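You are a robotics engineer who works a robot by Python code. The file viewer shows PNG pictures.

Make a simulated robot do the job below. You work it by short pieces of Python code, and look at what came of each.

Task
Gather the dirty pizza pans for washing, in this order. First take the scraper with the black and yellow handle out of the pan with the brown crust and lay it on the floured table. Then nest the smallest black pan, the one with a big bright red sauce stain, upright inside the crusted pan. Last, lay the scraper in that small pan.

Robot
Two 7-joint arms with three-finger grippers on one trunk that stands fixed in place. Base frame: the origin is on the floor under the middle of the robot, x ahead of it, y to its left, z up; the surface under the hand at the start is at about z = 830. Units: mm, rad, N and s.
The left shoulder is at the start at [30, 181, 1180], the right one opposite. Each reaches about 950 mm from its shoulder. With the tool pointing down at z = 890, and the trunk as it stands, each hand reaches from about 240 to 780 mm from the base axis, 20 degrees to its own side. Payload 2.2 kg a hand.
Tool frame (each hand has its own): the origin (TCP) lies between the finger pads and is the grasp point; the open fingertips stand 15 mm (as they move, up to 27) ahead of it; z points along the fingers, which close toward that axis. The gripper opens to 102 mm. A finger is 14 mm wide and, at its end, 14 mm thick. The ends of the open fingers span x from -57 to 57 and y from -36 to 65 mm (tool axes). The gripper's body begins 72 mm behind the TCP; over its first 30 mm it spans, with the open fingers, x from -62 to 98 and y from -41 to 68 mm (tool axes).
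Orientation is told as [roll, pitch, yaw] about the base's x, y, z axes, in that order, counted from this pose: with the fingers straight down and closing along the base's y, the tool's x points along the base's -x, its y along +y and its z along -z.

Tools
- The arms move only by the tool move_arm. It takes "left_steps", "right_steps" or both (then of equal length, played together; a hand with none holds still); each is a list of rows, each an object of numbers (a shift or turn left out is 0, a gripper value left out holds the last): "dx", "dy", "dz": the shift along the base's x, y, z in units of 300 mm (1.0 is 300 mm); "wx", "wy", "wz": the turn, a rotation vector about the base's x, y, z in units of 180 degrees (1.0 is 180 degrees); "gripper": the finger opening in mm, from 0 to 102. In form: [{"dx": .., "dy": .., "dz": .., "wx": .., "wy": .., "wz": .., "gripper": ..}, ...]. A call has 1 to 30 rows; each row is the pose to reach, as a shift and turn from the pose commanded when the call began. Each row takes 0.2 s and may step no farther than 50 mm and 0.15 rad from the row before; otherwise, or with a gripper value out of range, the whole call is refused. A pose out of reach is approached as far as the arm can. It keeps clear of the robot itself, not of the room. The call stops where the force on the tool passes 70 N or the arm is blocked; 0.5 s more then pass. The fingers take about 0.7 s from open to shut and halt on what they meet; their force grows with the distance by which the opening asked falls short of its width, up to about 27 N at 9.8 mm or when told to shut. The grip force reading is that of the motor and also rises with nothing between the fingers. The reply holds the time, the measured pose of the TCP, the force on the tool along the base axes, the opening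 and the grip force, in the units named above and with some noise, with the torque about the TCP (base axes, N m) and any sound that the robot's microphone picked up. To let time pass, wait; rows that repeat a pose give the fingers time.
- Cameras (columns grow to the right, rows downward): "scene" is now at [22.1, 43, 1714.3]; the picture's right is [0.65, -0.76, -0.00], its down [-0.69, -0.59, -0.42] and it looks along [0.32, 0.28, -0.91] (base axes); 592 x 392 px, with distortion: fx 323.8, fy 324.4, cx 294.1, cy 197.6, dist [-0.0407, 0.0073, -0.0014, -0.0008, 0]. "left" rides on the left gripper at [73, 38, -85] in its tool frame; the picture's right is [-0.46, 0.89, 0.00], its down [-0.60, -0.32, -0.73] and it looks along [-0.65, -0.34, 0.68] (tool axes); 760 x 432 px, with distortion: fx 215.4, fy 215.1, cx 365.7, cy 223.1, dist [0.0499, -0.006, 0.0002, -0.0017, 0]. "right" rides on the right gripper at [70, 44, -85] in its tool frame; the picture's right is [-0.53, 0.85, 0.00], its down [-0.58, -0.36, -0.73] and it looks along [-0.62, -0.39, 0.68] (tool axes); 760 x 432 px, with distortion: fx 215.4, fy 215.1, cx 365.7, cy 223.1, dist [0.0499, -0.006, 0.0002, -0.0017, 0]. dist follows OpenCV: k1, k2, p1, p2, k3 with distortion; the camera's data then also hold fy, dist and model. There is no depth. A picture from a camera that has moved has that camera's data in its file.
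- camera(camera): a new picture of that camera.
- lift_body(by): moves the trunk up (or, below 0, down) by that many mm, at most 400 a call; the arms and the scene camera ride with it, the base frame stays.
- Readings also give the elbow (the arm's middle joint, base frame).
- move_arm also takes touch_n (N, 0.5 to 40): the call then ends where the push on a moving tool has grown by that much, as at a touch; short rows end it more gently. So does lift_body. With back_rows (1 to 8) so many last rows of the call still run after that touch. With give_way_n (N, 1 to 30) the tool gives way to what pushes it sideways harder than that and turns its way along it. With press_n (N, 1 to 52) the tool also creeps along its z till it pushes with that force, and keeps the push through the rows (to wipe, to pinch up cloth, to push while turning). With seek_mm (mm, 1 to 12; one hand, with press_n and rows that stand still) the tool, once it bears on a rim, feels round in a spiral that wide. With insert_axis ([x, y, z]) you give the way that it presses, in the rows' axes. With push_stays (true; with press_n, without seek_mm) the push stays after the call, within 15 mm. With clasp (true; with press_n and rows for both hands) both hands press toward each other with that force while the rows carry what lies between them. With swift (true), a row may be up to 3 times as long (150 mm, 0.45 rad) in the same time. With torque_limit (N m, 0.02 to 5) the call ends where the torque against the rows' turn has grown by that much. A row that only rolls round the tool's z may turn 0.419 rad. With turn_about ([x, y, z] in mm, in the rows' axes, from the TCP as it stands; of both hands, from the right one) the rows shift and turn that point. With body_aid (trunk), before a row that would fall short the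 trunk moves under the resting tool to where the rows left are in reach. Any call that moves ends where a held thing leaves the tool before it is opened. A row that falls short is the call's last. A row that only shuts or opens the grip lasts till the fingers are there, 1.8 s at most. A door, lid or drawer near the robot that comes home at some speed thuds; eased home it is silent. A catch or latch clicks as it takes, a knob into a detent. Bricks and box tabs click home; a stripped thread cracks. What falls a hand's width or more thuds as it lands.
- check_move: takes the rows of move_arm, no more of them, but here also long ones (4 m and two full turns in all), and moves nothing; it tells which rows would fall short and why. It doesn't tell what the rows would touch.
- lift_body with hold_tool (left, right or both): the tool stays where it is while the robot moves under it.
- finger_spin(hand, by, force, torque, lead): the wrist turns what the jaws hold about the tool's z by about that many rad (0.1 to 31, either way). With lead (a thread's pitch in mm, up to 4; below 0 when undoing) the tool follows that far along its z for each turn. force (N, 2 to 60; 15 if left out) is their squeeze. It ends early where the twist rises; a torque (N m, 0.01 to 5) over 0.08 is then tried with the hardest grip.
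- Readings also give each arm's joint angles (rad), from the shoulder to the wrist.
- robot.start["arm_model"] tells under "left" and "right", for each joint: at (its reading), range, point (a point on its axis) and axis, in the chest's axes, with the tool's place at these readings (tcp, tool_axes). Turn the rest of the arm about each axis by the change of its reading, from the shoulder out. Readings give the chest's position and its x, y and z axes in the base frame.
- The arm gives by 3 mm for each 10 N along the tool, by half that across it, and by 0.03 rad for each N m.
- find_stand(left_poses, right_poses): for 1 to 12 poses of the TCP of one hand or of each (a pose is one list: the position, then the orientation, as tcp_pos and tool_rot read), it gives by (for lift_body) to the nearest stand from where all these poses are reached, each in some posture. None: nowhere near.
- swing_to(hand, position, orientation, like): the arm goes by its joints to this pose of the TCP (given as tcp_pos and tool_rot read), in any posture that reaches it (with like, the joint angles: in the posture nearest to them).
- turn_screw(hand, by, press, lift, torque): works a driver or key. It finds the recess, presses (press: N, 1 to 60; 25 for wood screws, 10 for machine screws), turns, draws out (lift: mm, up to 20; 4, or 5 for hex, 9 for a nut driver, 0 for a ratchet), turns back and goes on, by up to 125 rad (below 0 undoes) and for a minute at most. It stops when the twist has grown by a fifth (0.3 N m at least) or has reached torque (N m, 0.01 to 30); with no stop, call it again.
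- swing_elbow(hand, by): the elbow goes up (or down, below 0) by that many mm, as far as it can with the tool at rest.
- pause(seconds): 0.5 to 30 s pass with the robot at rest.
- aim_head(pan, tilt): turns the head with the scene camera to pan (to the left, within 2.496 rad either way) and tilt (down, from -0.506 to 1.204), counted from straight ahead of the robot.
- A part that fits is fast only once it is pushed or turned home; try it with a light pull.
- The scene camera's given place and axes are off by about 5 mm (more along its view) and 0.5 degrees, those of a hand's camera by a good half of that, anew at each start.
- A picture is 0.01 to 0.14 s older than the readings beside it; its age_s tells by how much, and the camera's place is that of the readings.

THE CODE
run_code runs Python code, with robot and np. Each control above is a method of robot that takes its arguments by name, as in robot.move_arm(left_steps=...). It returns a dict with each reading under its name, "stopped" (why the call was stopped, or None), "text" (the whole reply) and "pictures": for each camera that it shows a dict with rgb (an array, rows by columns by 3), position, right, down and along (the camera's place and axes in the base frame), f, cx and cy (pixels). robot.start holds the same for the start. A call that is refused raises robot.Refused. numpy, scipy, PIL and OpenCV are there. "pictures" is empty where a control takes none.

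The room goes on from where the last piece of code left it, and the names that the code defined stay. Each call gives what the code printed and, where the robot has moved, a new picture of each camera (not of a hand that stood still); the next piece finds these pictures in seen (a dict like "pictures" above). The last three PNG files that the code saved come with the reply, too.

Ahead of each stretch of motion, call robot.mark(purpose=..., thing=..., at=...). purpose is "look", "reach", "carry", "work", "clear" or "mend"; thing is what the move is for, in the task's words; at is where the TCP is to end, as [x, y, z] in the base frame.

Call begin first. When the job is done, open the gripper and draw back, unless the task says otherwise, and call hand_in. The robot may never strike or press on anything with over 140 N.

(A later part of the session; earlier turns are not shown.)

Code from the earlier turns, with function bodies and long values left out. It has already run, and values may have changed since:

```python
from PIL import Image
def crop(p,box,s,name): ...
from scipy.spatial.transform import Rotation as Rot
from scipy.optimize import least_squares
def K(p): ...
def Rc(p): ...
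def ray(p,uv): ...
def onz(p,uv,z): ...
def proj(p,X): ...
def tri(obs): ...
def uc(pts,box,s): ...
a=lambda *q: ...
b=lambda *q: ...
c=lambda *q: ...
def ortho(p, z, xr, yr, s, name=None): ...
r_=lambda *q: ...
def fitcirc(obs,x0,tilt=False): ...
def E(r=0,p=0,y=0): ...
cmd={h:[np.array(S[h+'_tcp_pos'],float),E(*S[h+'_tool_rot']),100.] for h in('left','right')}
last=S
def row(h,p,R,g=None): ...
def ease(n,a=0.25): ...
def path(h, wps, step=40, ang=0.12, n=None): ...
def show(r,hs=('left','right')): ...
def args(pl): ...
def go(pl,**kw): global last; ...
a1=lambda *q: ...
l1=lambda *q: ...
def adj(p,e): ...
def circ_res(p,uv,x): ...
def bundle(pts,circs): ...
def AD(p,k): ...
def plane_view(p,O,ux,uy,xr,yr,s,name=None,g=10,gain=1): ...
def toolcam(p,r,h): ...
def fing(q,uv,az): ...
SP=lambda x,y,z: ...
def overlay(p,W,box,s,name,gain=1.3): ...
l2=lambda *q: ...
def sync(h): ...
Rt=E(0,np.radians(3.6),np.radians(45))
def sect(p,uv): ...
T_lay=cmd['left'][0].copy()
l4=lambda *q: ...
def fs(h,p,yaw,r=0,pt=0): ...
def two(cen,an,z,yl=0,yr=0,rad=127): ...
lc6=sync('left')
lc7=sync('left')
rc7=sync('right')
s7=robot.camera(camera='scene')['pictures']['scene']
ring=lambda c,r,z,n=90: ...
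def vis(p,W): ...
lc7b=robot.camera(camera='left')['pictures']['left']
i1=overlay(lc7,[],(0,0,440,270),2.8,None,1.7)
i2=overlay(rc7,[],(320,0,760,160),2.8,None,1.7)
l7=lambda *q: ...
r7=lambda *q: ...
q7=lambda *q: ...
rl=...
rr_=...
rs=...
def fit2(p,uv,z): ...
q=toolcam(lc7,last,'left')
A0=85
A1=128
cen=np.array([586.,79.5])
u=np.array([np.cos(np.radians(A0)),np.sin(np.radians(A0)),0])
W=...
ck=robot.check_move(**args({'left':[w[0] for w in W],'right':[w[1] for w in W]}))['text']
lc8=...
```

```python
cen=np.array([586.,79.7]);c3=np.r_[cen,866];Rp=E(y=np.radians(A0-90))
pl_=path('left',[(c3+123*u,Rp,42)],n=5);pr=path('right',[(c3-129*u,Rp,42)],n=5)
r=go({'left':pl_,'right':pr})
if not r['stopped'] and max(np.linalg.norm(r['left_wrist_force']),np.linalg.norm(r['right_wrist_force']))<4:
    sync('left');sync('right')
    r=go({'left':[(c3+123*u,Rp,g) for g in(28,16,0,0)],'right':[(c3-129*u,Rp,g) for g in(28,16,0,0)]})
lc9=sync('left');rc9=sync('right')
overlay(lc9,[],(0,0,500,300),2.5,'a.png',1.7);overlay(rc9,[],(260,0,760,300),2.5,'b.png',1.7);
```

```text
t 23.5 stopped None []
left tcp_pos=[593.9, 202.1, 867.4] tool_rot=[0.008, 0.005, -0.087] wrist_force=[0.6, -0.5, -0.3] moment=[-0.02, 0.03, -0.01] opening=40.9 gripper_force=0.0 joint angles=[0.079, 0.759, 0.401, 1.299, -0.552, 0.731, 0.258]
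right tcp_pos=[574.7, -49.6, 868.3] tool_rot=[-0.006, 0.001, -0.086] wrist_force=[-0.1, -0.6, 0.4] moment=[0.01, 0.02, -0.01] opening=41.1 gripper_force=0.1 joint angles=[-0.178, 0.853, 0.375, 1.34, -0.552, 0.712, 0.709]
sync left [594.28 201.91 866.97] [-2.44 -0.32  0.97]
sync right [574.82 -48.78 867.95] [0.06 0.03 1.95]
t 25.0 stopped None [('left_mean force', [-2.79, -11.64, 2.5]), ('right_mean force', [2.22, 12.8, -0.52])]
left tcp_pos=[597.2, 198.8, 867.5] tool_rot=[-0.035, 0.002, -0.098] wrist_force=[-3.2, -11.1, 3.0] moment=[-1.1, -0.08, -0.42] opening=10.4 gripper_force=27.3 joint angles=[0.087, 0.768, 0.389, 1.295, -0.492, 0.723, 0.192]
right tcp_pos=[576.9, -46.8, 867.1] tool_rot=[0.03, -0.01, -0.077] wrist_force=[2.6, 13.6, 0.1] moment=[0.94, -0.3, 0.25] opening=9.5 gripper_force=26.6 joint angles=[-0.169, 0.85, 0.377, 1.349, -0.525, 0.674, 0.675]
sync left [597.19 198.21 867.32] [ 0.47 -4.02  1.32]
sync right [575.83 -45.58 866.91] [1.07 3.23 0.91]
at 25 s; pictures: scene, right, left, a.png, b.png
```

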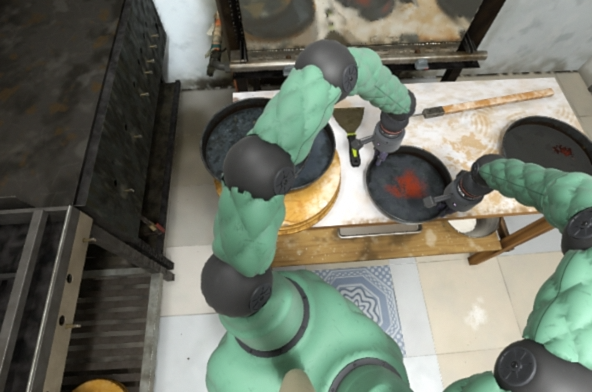

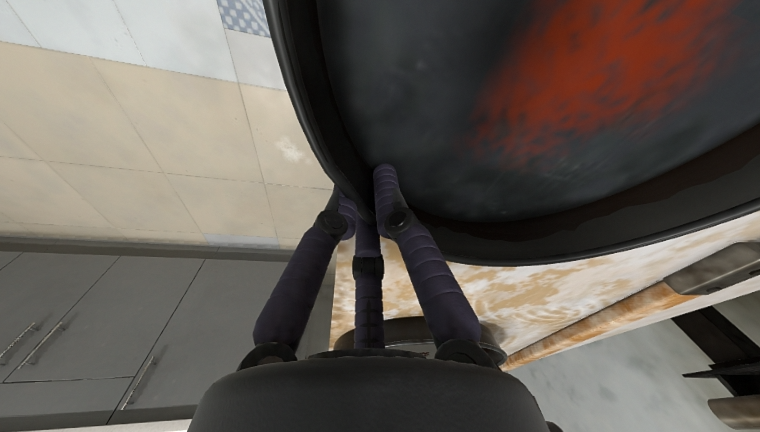

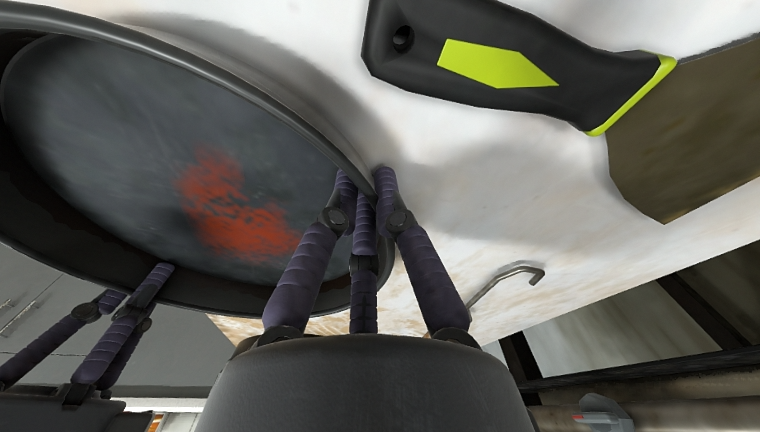

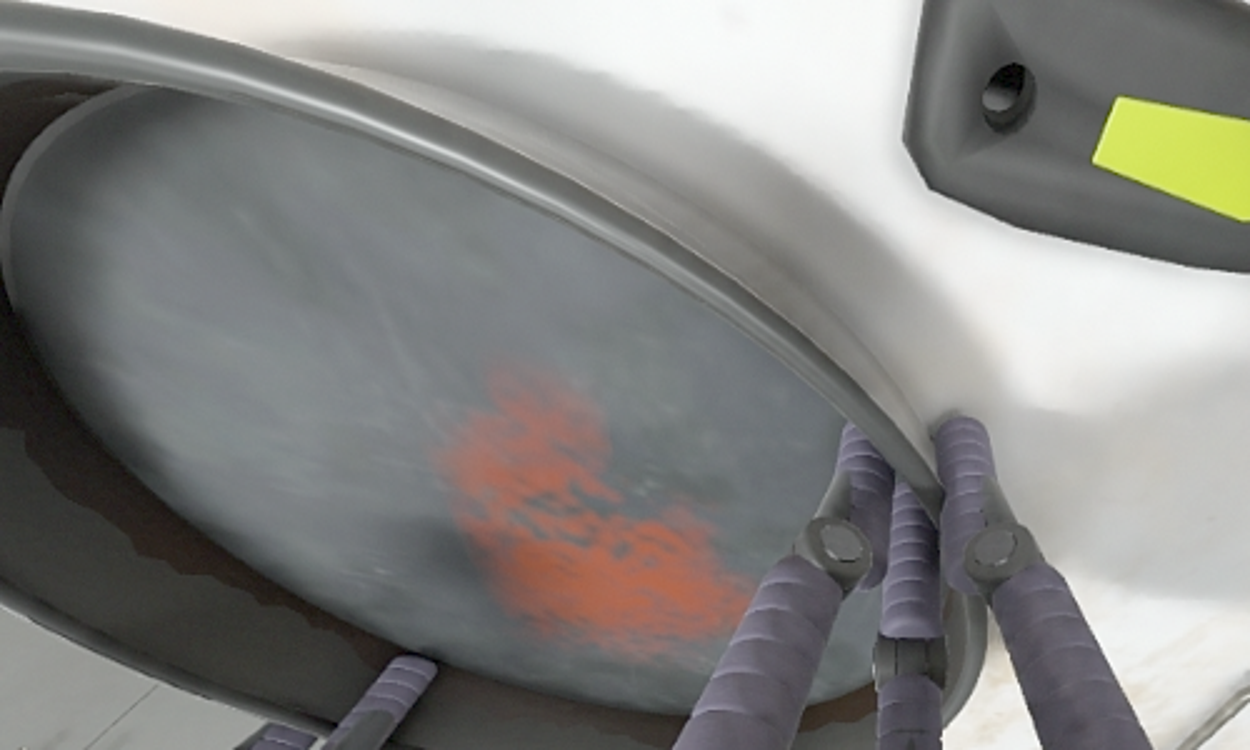

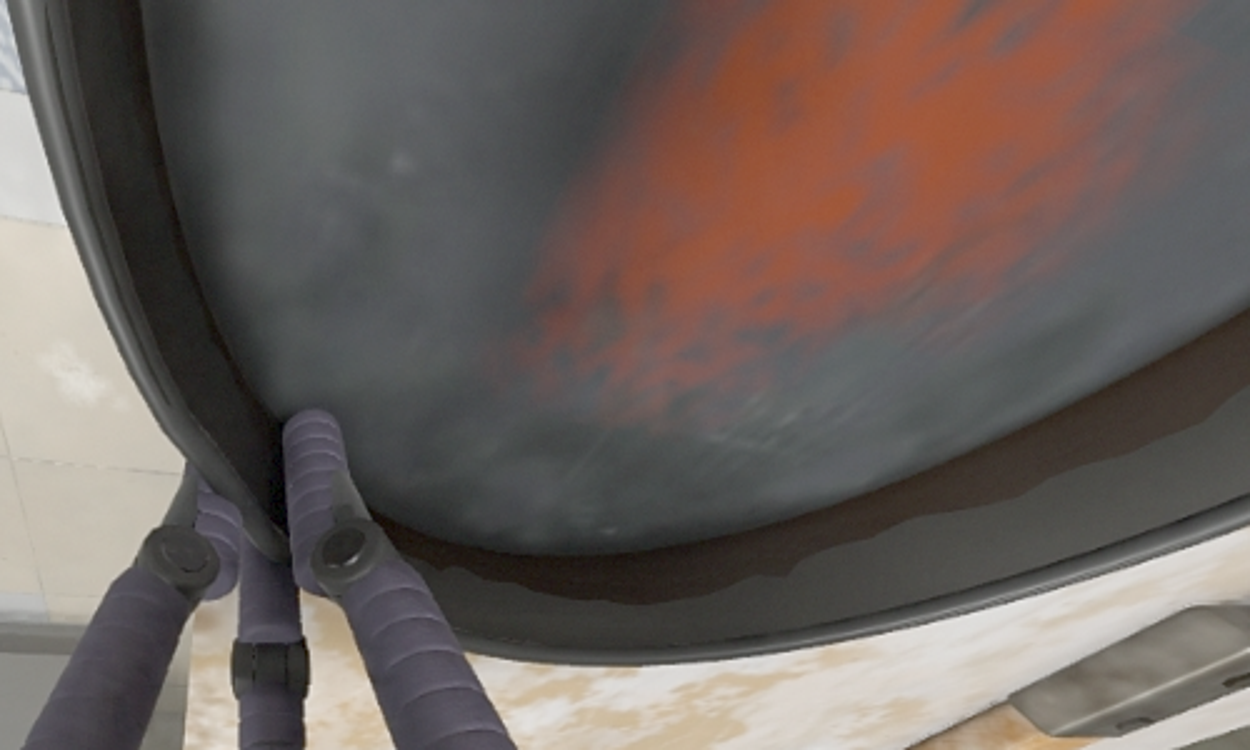

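```python
pan=[np.r_[cen,831.],0.]
tang=np.array([u[1],-u[0],0])
off={'left':[cmd['left'][0]-2.8*u-pan[0],Rot.from_rotvec(-0.075*tang+[0,0,-0.01])*Rp],
     'right':[cmd['right'][0]+2.8*u-pan[0],Rot.from_rotvec(0.075*tang+[0,0,0.005])*Rp]}
def hands(c,phi): return {h:(np.array(c)+E(y=phi).apply(off[h][0]),E(y=phi)*off[h][1],None) for h in off}
H=hands(pan[0]+[0,0,55],0)
robot.mark(purpose='carry',thing='smallest black pan, into the crusted pan',at=hands([352,475,916],np.radians(A1-A0))['left'][0].tolist())
r=go({h:path(h,[H[h]],n=5) for h in H})
```

```text
t 26.5 stopped None []
left tcp_pos=[596.9, 198.7, 920.8] tool_rot=[-0.099, 0.008, -0.105] wrist_force=[-0.5, -3.0, -1.4] moment=[-0.99, 0.2, -0.28] opening=7.7 gripper_force=26.7 joint angles=[0.08, 0.689, 0.349, 1.326, -0.356, 0.803, 0.07]
right tcp_pos=[577.0, -46.6, 921.1] tool_rot=[0.102, -0.004, -0.079] wrist_force=[-0.2, 3.1, -2.6] moment=[0.9, -0.21, 0.25] opening=6.2 gripper_force=27.0 joint angles=[-0.173, 0.747, 0.349, 1.405, -0.387, 0.707, 0.552]
at 27 s; pictures: scene, right, left
```

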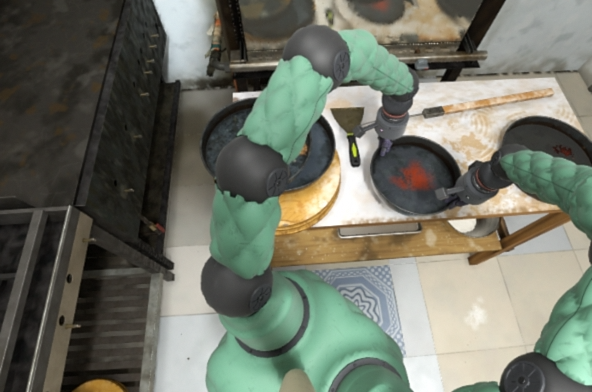

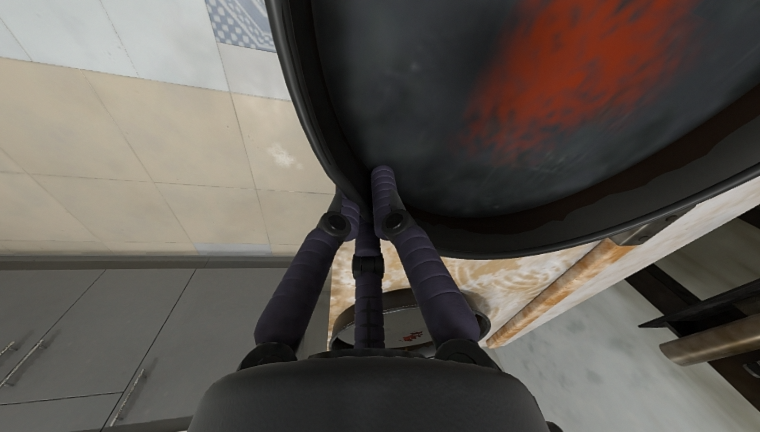

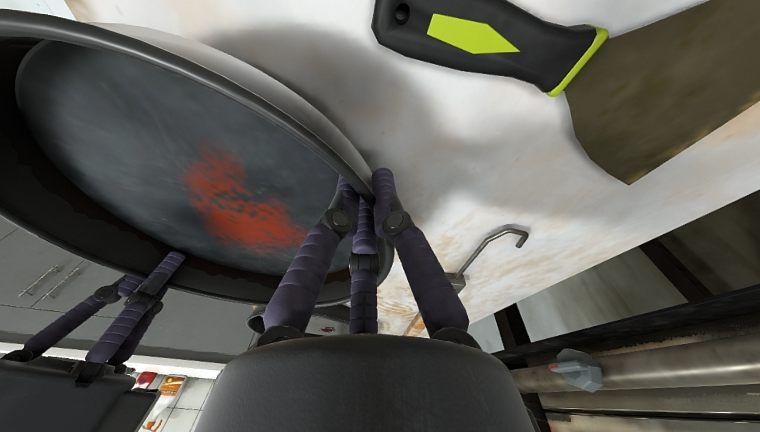

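```python
cmd['pan']=[pan[0]+[0,0,55],E(),0]
ph=np.radians(A1-A0);tc=np.array([351.5,474.5])
pw=path('pan',[([578,105,965],E(y=0.06*ph),None),([505,290,995],E(y=0.5*ph),None),([372,455,992],E(y=0.95*ph),None),([*tc,968],E(y=ph),None)],step=28,ang=0.08)
def both(pw):
    Hs=[hands(w[0],w[1].as_rotvec()[2]) for w in pw];return {h:[x[h] for x in Hs] for h in off}
pl=both(pw);print(len(pw));ck=robot.check_move(**args(pl))['text'];print(ck)
print([(round(np.linalg.norm(w[0][:2]-tc)-290),round(w[0][2])) for w in pw])
if ck.startswith('every') and len(pw)<=30:
    r=go(pl);cmd['pan']=[pw[-1][0],pw[-1][1],0]
    print(cmd['left'][0],cmd['right'][0],r['chest position'])
```

```text
25
every row is in reach
[(169, 891), (167, 902), (164, 917), (159, 937), (151, 956), (140, 967), (122, 974), (99, 980), (72, 985), (42, 989), (12, 992), (-18, 994), (-46, 995), (-72, 995), (-100, 995), (-128, 995), (-157, 994), (-185, 994), (-212, 994), (-237, 993), (-256, 992), (-271, 988), (-280, 979), (-287, 971), (-290, 968)]
t 32.0 stopped None []
left tcp_pos=[279.9, 573.0, 1005.1] tool_rot=[-0.105, 0.006, 0.639] wrist_force=[-5.1, 3.8, -2.5] moment=[-0.82, -0.51, -0.42] opening=7.7 gripper_force=26.7 joint angles=[0.995, 0.063, 0.332, 1.74, -0.138, 0.752, -0.279]
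right tcp_pos=[429.1, 374.9, 1004.1] tool_rot=[0.103, -0.006, 0.662] wrist_force=[5.5, -4.6, -1.4] moment=[0.87, 0.5, -0.06] opening=6.1 gripper_force=26.9 joint angles=[-0.904, 1.241, 0.155, 0.846, -0.126, 1.145, 0.318]
[ 280.58  566.6  1004.32] [ 427.78  378.15 1003.91] [2.0, 3.8, 1179.9]
at 32 s; pictures: scene, right, left
```

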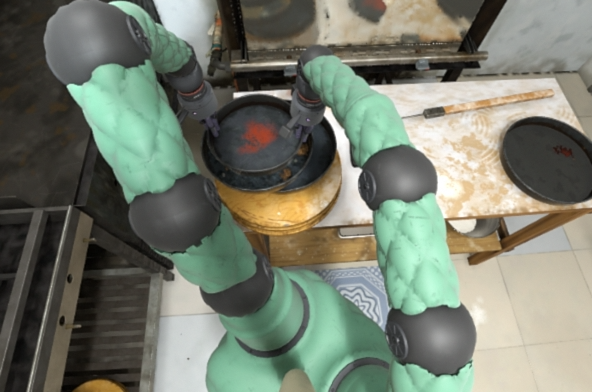

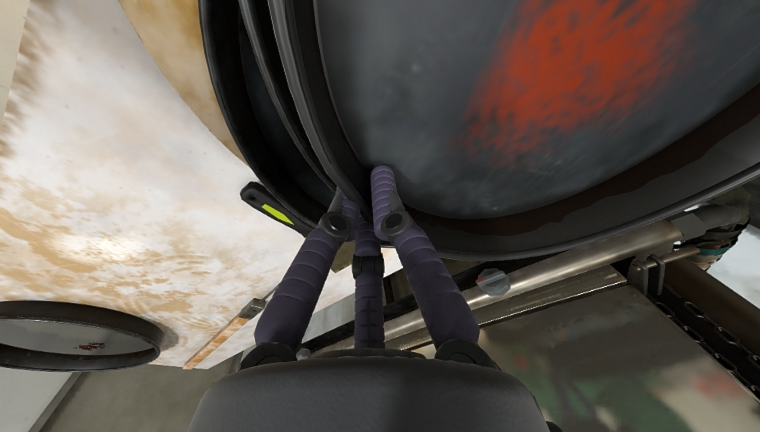

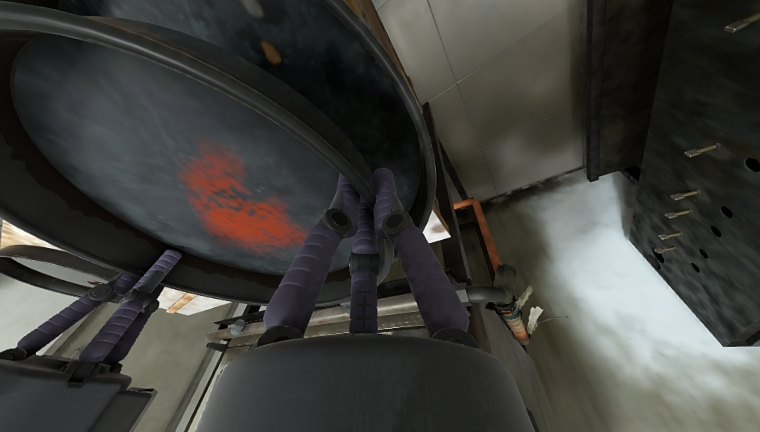

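```python
P10=dict(seen)
W=ring(tc,158.5,946,140)
overlay(AD(P10['left'],'left'),vis(P10['left'],W),(0,0,500,330),2.5,'a.png',1.8);overlay(AD(P10['right'],'right'),vis(P10['right'],W),(160,0,660,300),2.5,'b.png',1.8)
overlay(AD(P10['scene'],'scene'),W,(180,70,360,220),6,'c.png',1.5)
for h in off: print(h,np.linalg.norm(np.array(last[h+'_tcp_pos'][:2])-tc))
```

```text
left 121.77360140851547
right 126.26131632451805
at 32 s; pictures: a.png, b.png, c.png
```

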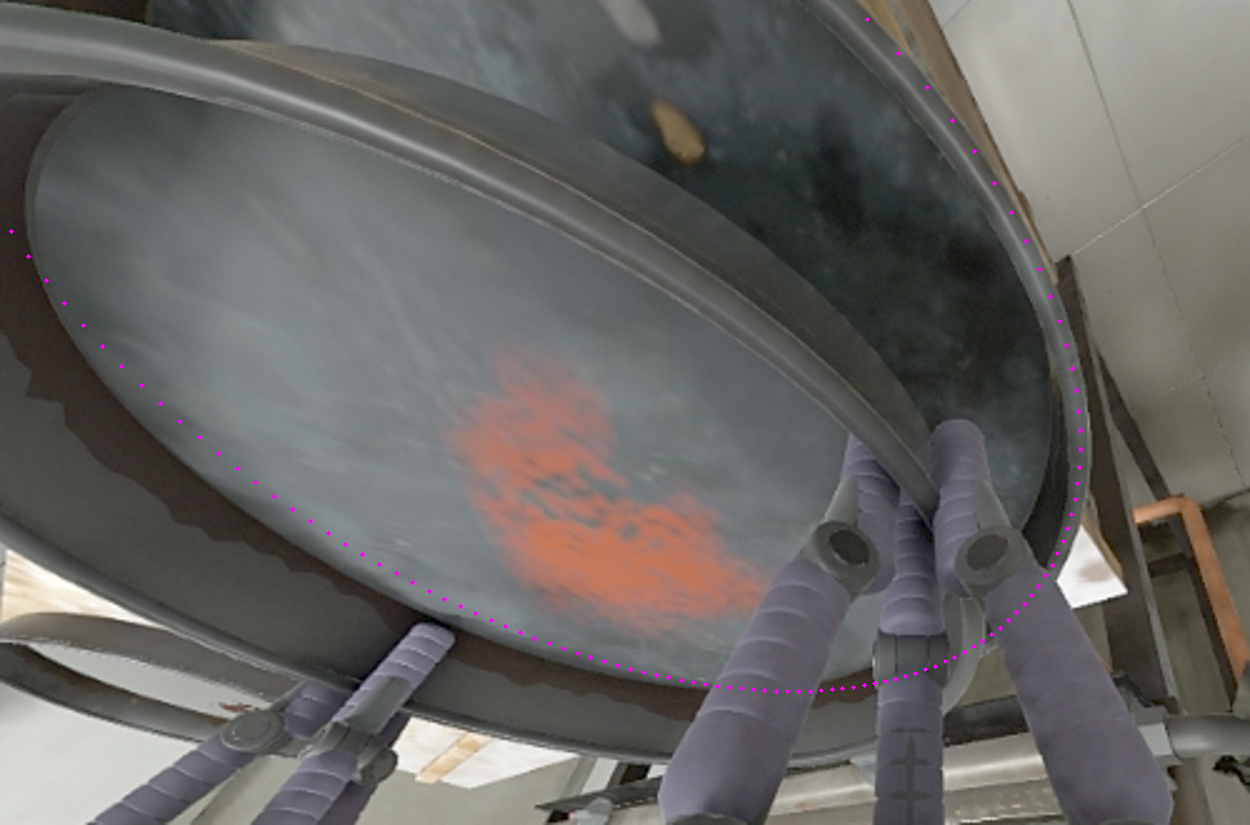

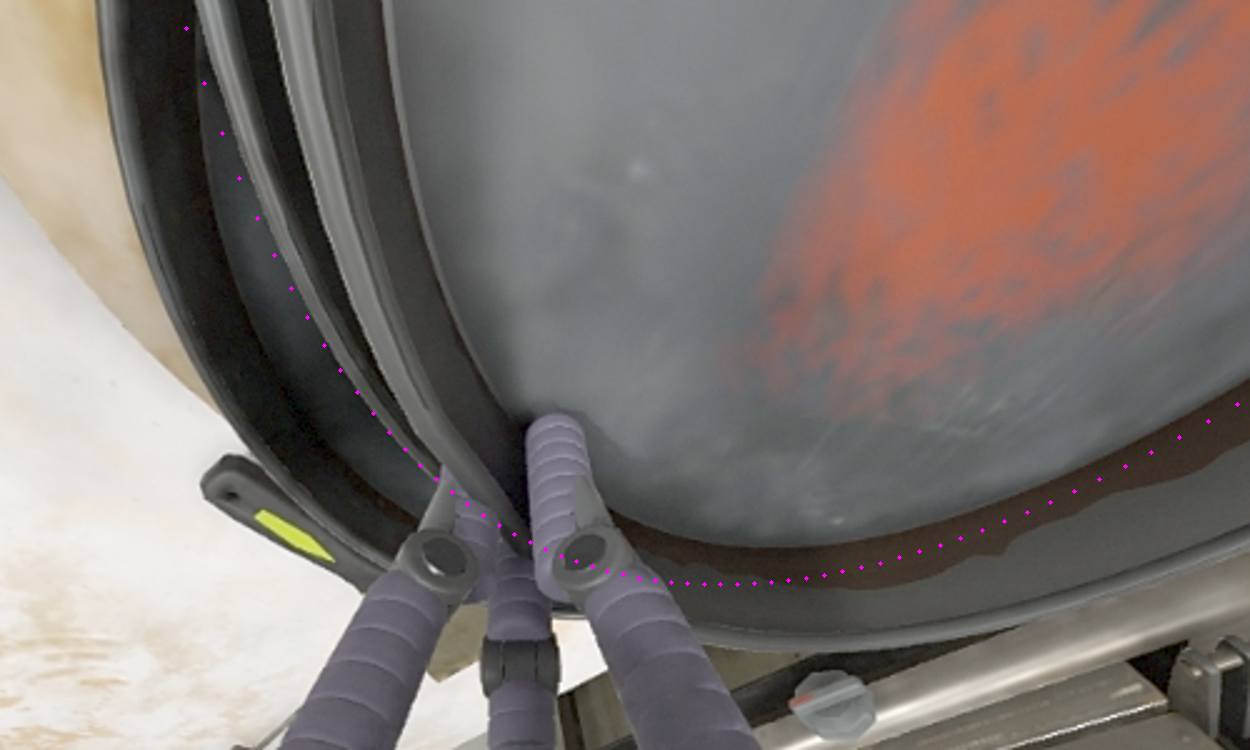

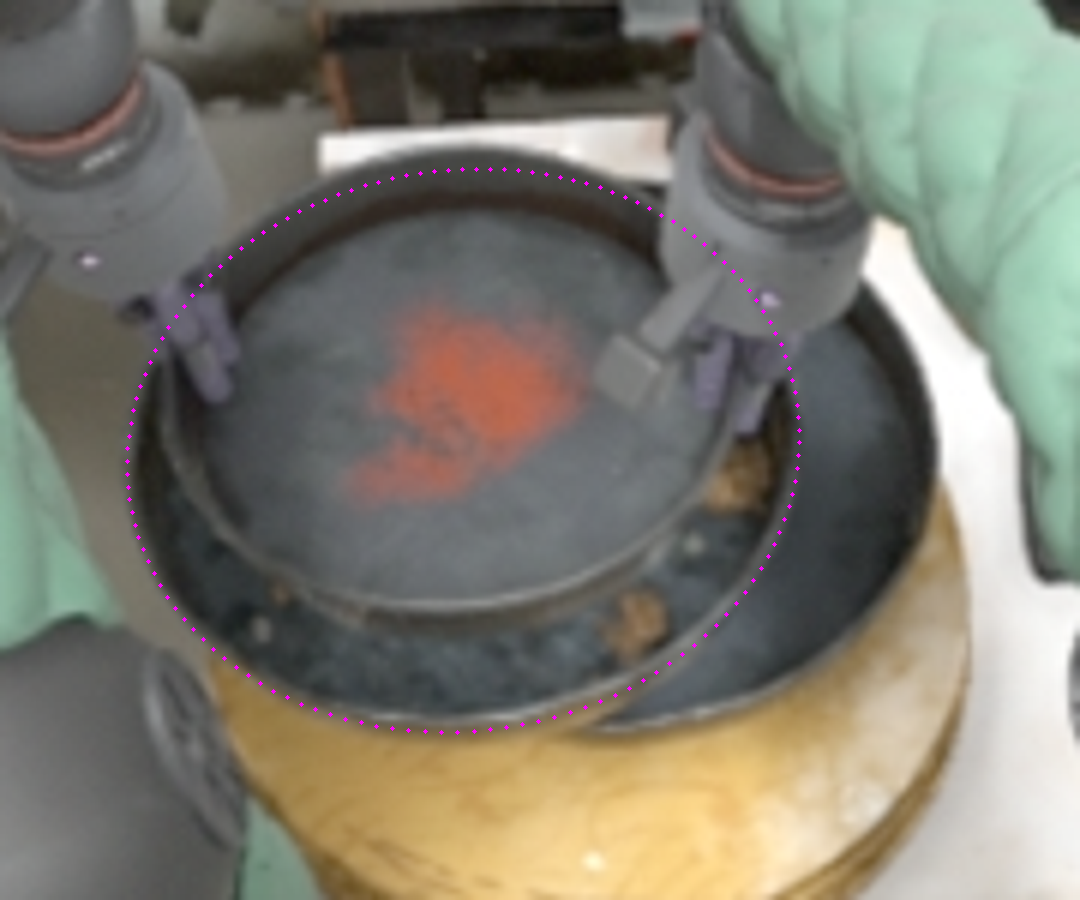

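```python
off['left'][0]=off['left'][0]-1.5*u;off['right'][0]=off['right'][0]+1.5*u
pw=[(np.r_[tc,z],E(y=ph),None) for z in(963,958,953,948,943,938,933,928,924,921,919,917,915,913,911,909,907)]
r=go(both(pw),touch_n=4);print(r['text'])
```

```text
t 35.0 stopped stopped in row 13 (left hand): the force on the tool changed by as much as was asked; the commanded pose now lies on the row's line, as far along as the tool got []
left tcp_pos=[280.6, 572.6, 957.2] tool_rot=[-0.116, -0.002, 0.63] wrist_force=[-2.6, 1.7, -1.0] moment=[-0.41, -0.34, -0.32] opening=7.3 gripper_force=26.7 joint angles=[1.023, 0.133, 0.374, 1.724, -0.119, 0.653, -0.321]
right tcp_pos=[429.7, 375.7, 958.2] tool_rot=[0.109, -0.012, 0.663] wrist_force=[3.3, -1.5, -1.9] moment=[0.26, 0.16, -0.01] opening=6.1 gripper_force=27.3 joint angles=[-0.888, 1.278, 0.192, 0.852, -0.133, 1.056, 0.312]
time_s: 35.0
left_tcp_pos: [280.6, 572.6, 957.2]
left_tool_rot: [-0.116, -0.002, 0.63]
left_wrist_force: [-2.6, 1.7, -1.0]
left_moment: [-0.41, -0.34, -0.32]
left_opening: 7.3
left_gripper_force: 26.7
left_joint angles: [1.023, 0.133, 0.374, 1.724, -0.119, 0.653, -0.321]
left_elbow: [105.6, 416.3, 1448.0]
right_tcp_pos: [429.7, 375.7, 958.2]
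right_tool_rot: [0.109, -0.012, 0.663]
right_wrist_force: [3.3, -1.5, -1.9]
right_moment: [0.26, 0.16, -0.01]
right_opening: 6.1
right_gripper_force: 27.3
right_joint angles: [-0.888, 1.278, 0.192, 0.852, -0.133, 1.056, 0.312]
right_elbow: [265.2, 77.2, 1310.2]
left joints allow a turn about the tool's z of: [2.618, -3.316]
right joints allow a turn about the tool's z of: [2.618, -3.316]
trunk travel left (down, up): [-264.0, 276.0]
chest position: [2.1, 3.8, 1179.8]
chest axes: [[1.0, 0.0, -0.0026], [0.0, 1.0, -0.0035], [0.0026, 0.0035, 1.0]]
head pan, tilt: [0.712, 1.133]
stopped in row 13 (left hand): the force on the tool changed by as much as was asked; the commanded pose now lies on the row's line, as far along as the tool got
at 35 s; pictures: scene, right, left
```

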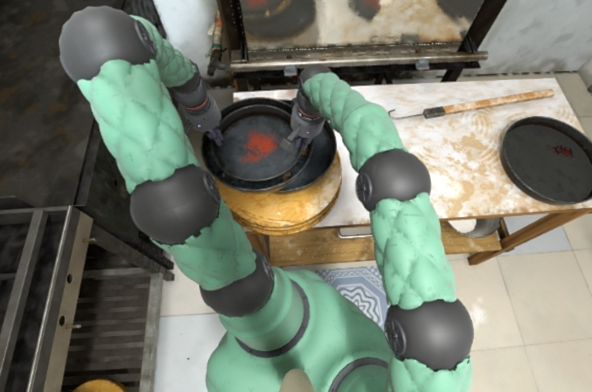

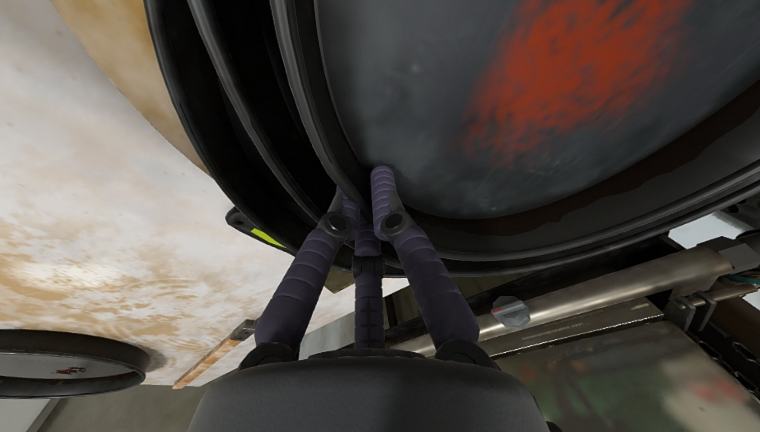

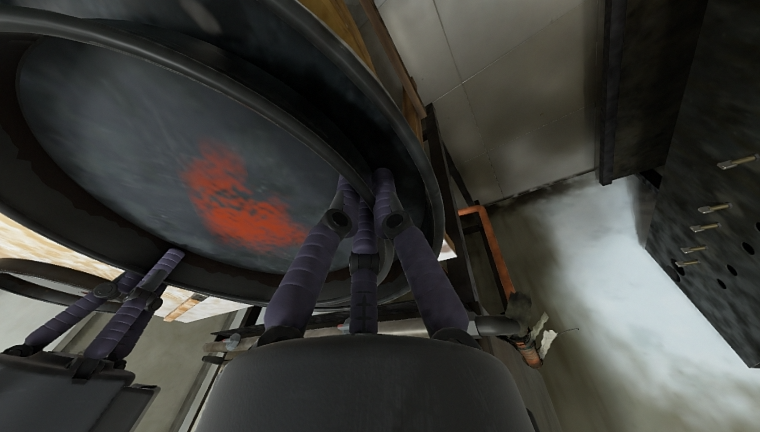

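```python
b0={h:(cmd[h][0].copy(),cmd[h][1]) for h in off}
r=go({h:[(b0[h][0]-[0,0,d],b0[h][1],None) for d in(1,2,3,4,5,6,7,8)] for h in off},touch_n=5)
overlay(r['pictures']['left'],[],(0,0,500,330),2.5,'a.png',1.9);overlay(r['pictures']['scene'],ring(tc,158.5,946,60),(180,70,360,220),6,'c.png',1.5);
```

```text
t 36.5 stopped stopped in row 5 (left hand): the force on the tool changed by as much as was asked; the commanded pose now lies on the row's line, as far along as the tool got []
left tcp_pos=[282.4, 571.4, 956.9] tool_rot=[-0.121, -0.01, 0.624] wrist_force=[-2.2, 0.1, -0.9] moment=[-0.33, -0.27, -0.25] opening=6.8 gripper_force=26.9 joint angles=[1.026, 0.133, 0.375, 1.728, -0.108, 0.644, -0.34]
right tcp_pos=[429.4, 374.8, 957.8] tool_rot=[0.114, -0.017, 0.664] wrist_force=[2.4, -0.3, -0.2] moment=[0.25, 0.16, 0.0] opening=5.3 gripper_force=26.1 joint angles=[-0.885, 1.272, 0.195, 0.857, -0.129, 1.045, 0.309]
Traceback (most recent call last):
  File "code30", line 4, in <module>
    overlay(r['pictures']['left'],[],(0,0,500,330),2.5,'a.png',1.9);overlay(r['pictures']['scene'],ring(tc,158.5,946,60),(180,70,360,220),6,'c.png',1.5);
            ~~~~~~~~~~~~~^^^^^^^^
KeyError: 'left'
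at 37 s; pictures: scene
```

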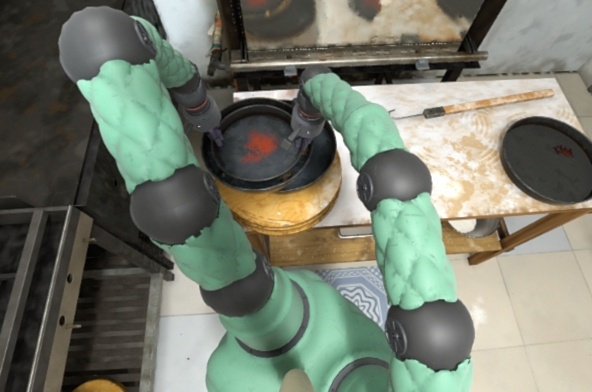

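```python
b0={h:(cmd[h][0].copy(),cmd[h][1]) for h in off}
robot.mark(purpose='clear',thing='smallest black pan',at=(b0['left'][0]+b0['left'][1].apply([0,0,60])).tolist())
r=go({h:[(b0[h][0]+b0[h][1].apply([0,0,d]),b0[h][1],g) for d,g in((0,23),(3,23),(12,23),(26,23),(43,23),(60,23))] for h in off})
lc11=sync('left');rc11=sync('right');s11=robot.camera(camera='scene')['pictures']['scene']
overlay(lc11,[],(0,0,500,330),2.5,'a.png',1.9);overlay(AD(s11,'scene'),ring(tc,158.5,946,60),(180,70,360,220),6,'c.png',1.5);
```

```text
t 39.3 stopped None []
left tcp_pos=[277.5, 577.3, 1017.9] tool_rot=[-0.106, 0.003, 0.64] wrist_force=[0.5, -1.1, 0.1] moment=[0.04, 0.01, 0.02] opening=20.8 gripper_force=0.2 joint angles=[1.004, 0.051, 0.321, 1.731, -0.126, 0.784, -0.297]
right tcp_pos=[433.2, 368.8, 1016.8] tool_rot=[0.103, -0.011, 0.665] wrist_force=[0.6, 0.5, -1.0] moment=[-0.01, -0.06, -0.01] opening=20.5 gripper_force=0.1 joint angles=[-0.899, 1.208, 0.164, 0.862, -0.131, 1.147, 0.311]
sync left [ 278.05  576.96 1017.74] [0.36 0.03 1.28]
sync right [ 432.28  369.87 1017.  ] [-0.53  1.07 -0.4 ]
at 39 s; pictures: scene, right, left, a.png, c.png
```

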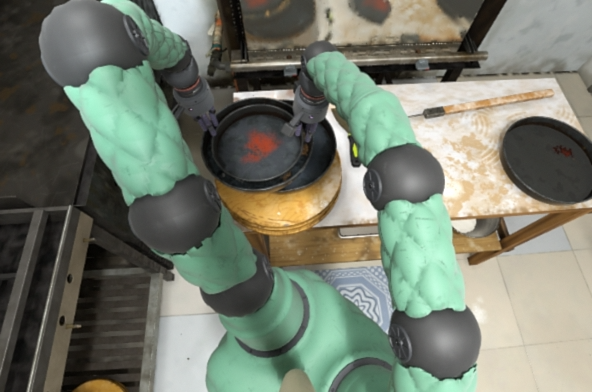

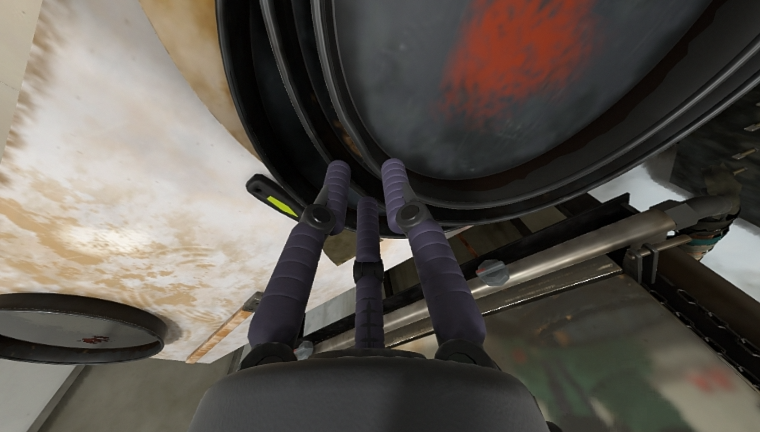

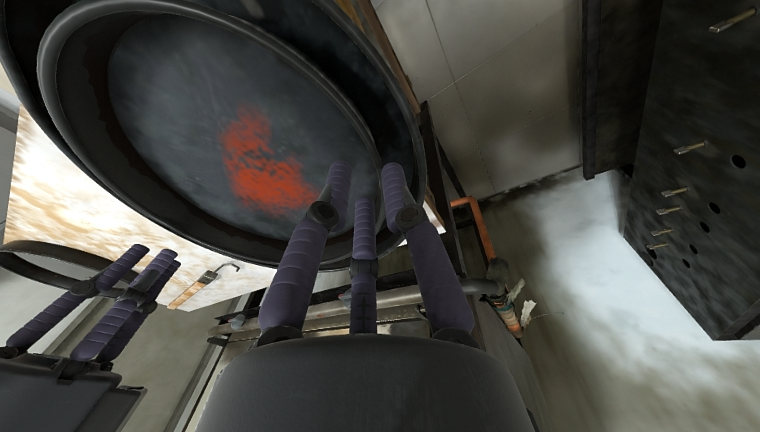

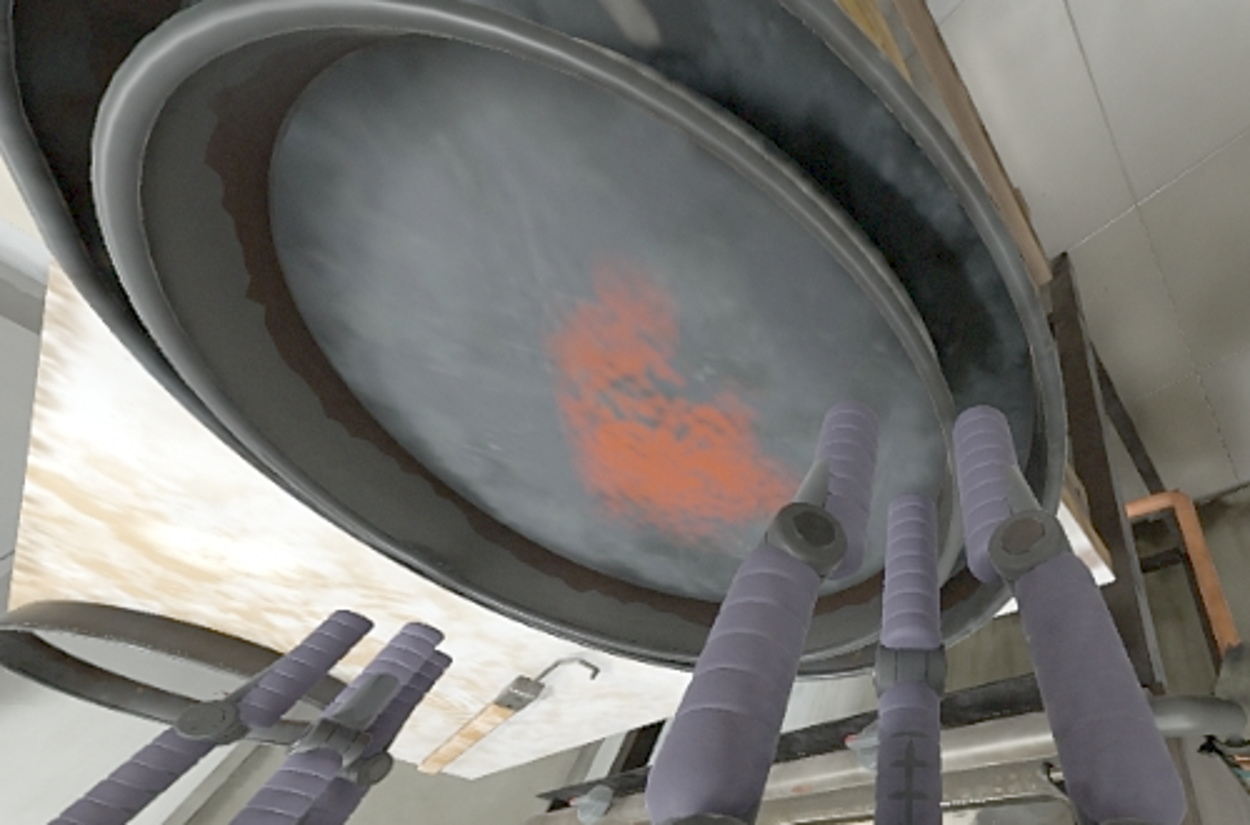

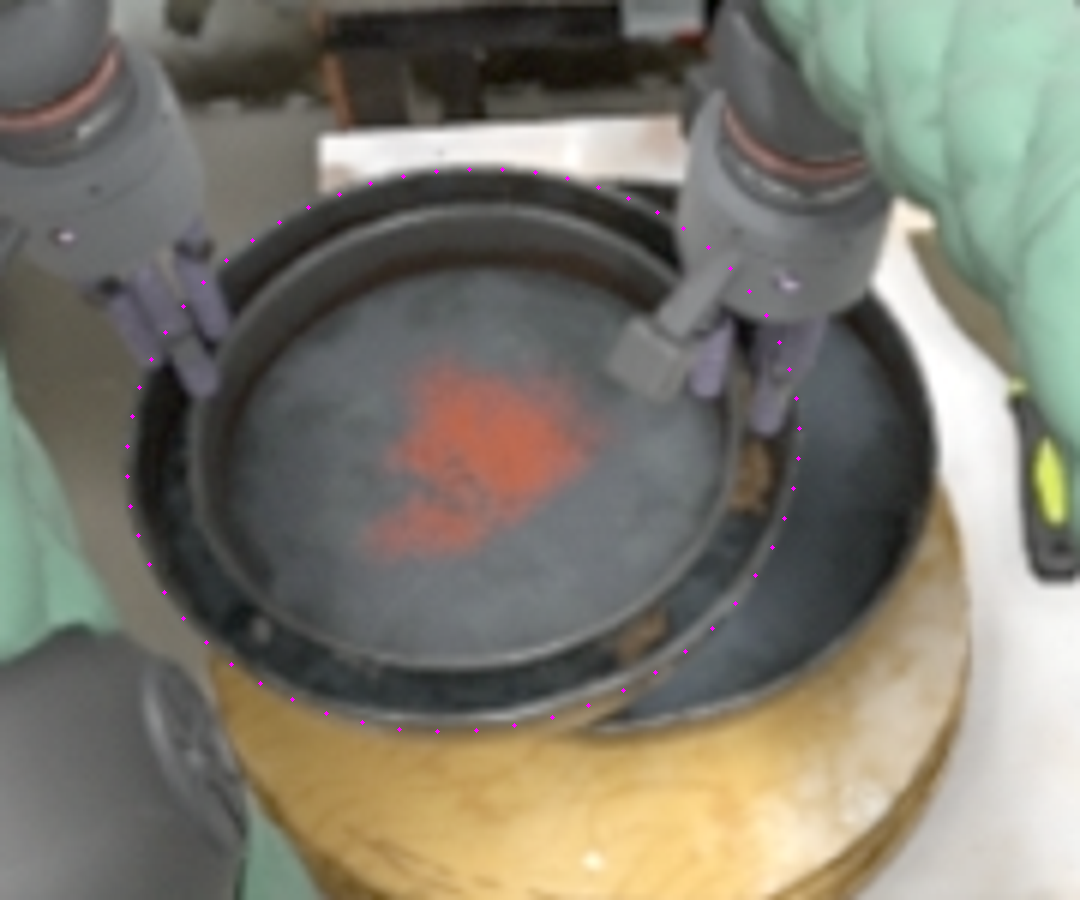

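```python
l11=lambda *q: uc(q,(0,0),2.5); q11=lambda *q: uc(q,(180,70),6)
ob=[(lc11,l11((350,8),(230,22),(145,85),(115,180),(140,290),(210,400),(300,490),(400,558),(520,618),(650,660),(500,30),(640,85),(760,160),(860,252),(925,345))),
(AD(s11,'scene'),q11((197,440),(230,335),(330,243),(470,206),(600,233),(735,440),(700,530),(600,627),(450,665),(320,640),(225,555)))]
print(fitcirc(ob,[352,475,950,127],True))
print('floor',fit2(lc11,l11((400,37),(310,80),(272,170),(295,280),(370,400),(470,495),(580,562),(700,600)),921),fit2(lc8,uc([(330,80),(220,120),(152,230),(190,360),(300,510),(430,600),(600,662),(800,662)],(0,0),2.5),832.5))
pl_=path('left',[([420,450,1035],E(-0.04,0.03,np.radians(41)),50),([585,298,985],Rt,68),([599,287,900],Rt,68)],step=38)
n=len(pl_)
pr=path('right',[([490,200,1065],E(0.05,0,0.4),60),([470,-190,1110],E(),100)],step=42)
print(n,len(pr))
m=max(n,len(pr))
pl_=path('left',[([420,450,1035],E(-0.04,0.03,np.radians(41)),50),([585,298,985],Rt,68),([599,287,900],Rt,68)],n=m)
pr=path('right',[([490,200,1065],E(0.05,0,0.4),60),([470,-190,1110],E(),100)],n=m)
pl={'left':pl_,'right':pr};ck=robot.check_move(**args(pl))['text'];print(ck,min(np.linalg.norm(a_[0]-b_[0]) for a_,b_ in zip(pl_,pr)))
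if ck.startswith('every'):
    robot.mark(purpose='reach',thing='scraper on the floured table',at=T_lay.tolist())
    r=go(pl);lc12=sync('left')
    overlay(lc12,[],(200,0,530,300),3.6,'a.png');overlay(lc6,[],(200,0,530,300),3.6,'b.png')
```

```text
(array([350.66, 471.68, 955.82, 126.73,  -0.04,   0.02]), array([-1.86, -1.19, -0.94, -0.34,  0.38,  0.96,  1.58, -0.51, -1.64,  1.4 , -1.36, -0.6 ,  0.21,  0.88,  0.87, -0.73,  0.71,  1.33, -0.1 , -2.66,
        0.51, -0.56,  1.41,  0.7 ,  1.46,  0.1 ]))
floor (array([351.74, 474.16, 121.44]), np.float64(0.9229523350830391)) (array([583.11,  83.67, 115.45]), np.float64(2.644861929099349))
18 16
every row is in reach 259.07914495163556
t 44.3 stopped None []
left tcp_pos=[597.3, 286.0, 900.6] tool_rot=[0.017, 0.073, 0.8] wrist_force=[-0.2, -0.2, -0.6] moment=[0.01, 0.0, 0.0] opening=65.7 gripper_force=0.1 joint angles=[0.209, 0.716, 0.379, 1.199, -0.414, 0.887, 0.869]
right tcp_pos=[470.8, -191.3, 1112.9] tool_rot=[-0.011, 0.005, -0.001] wrist_force=[-0.1, 0.1, -0.6] moment=[0.02, 0.01, 0.02] opening=96.9 gripper_force=0.1 joint angles=[-0.11, 0.126, 0.342, 1.756, -0.428, 1.005, 0.36]
sync left [597.25 286.09 900.29] [-1.75 -0.91  0.29]
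at 44 s; pictures: scene, right, left, a.png, b.png
```

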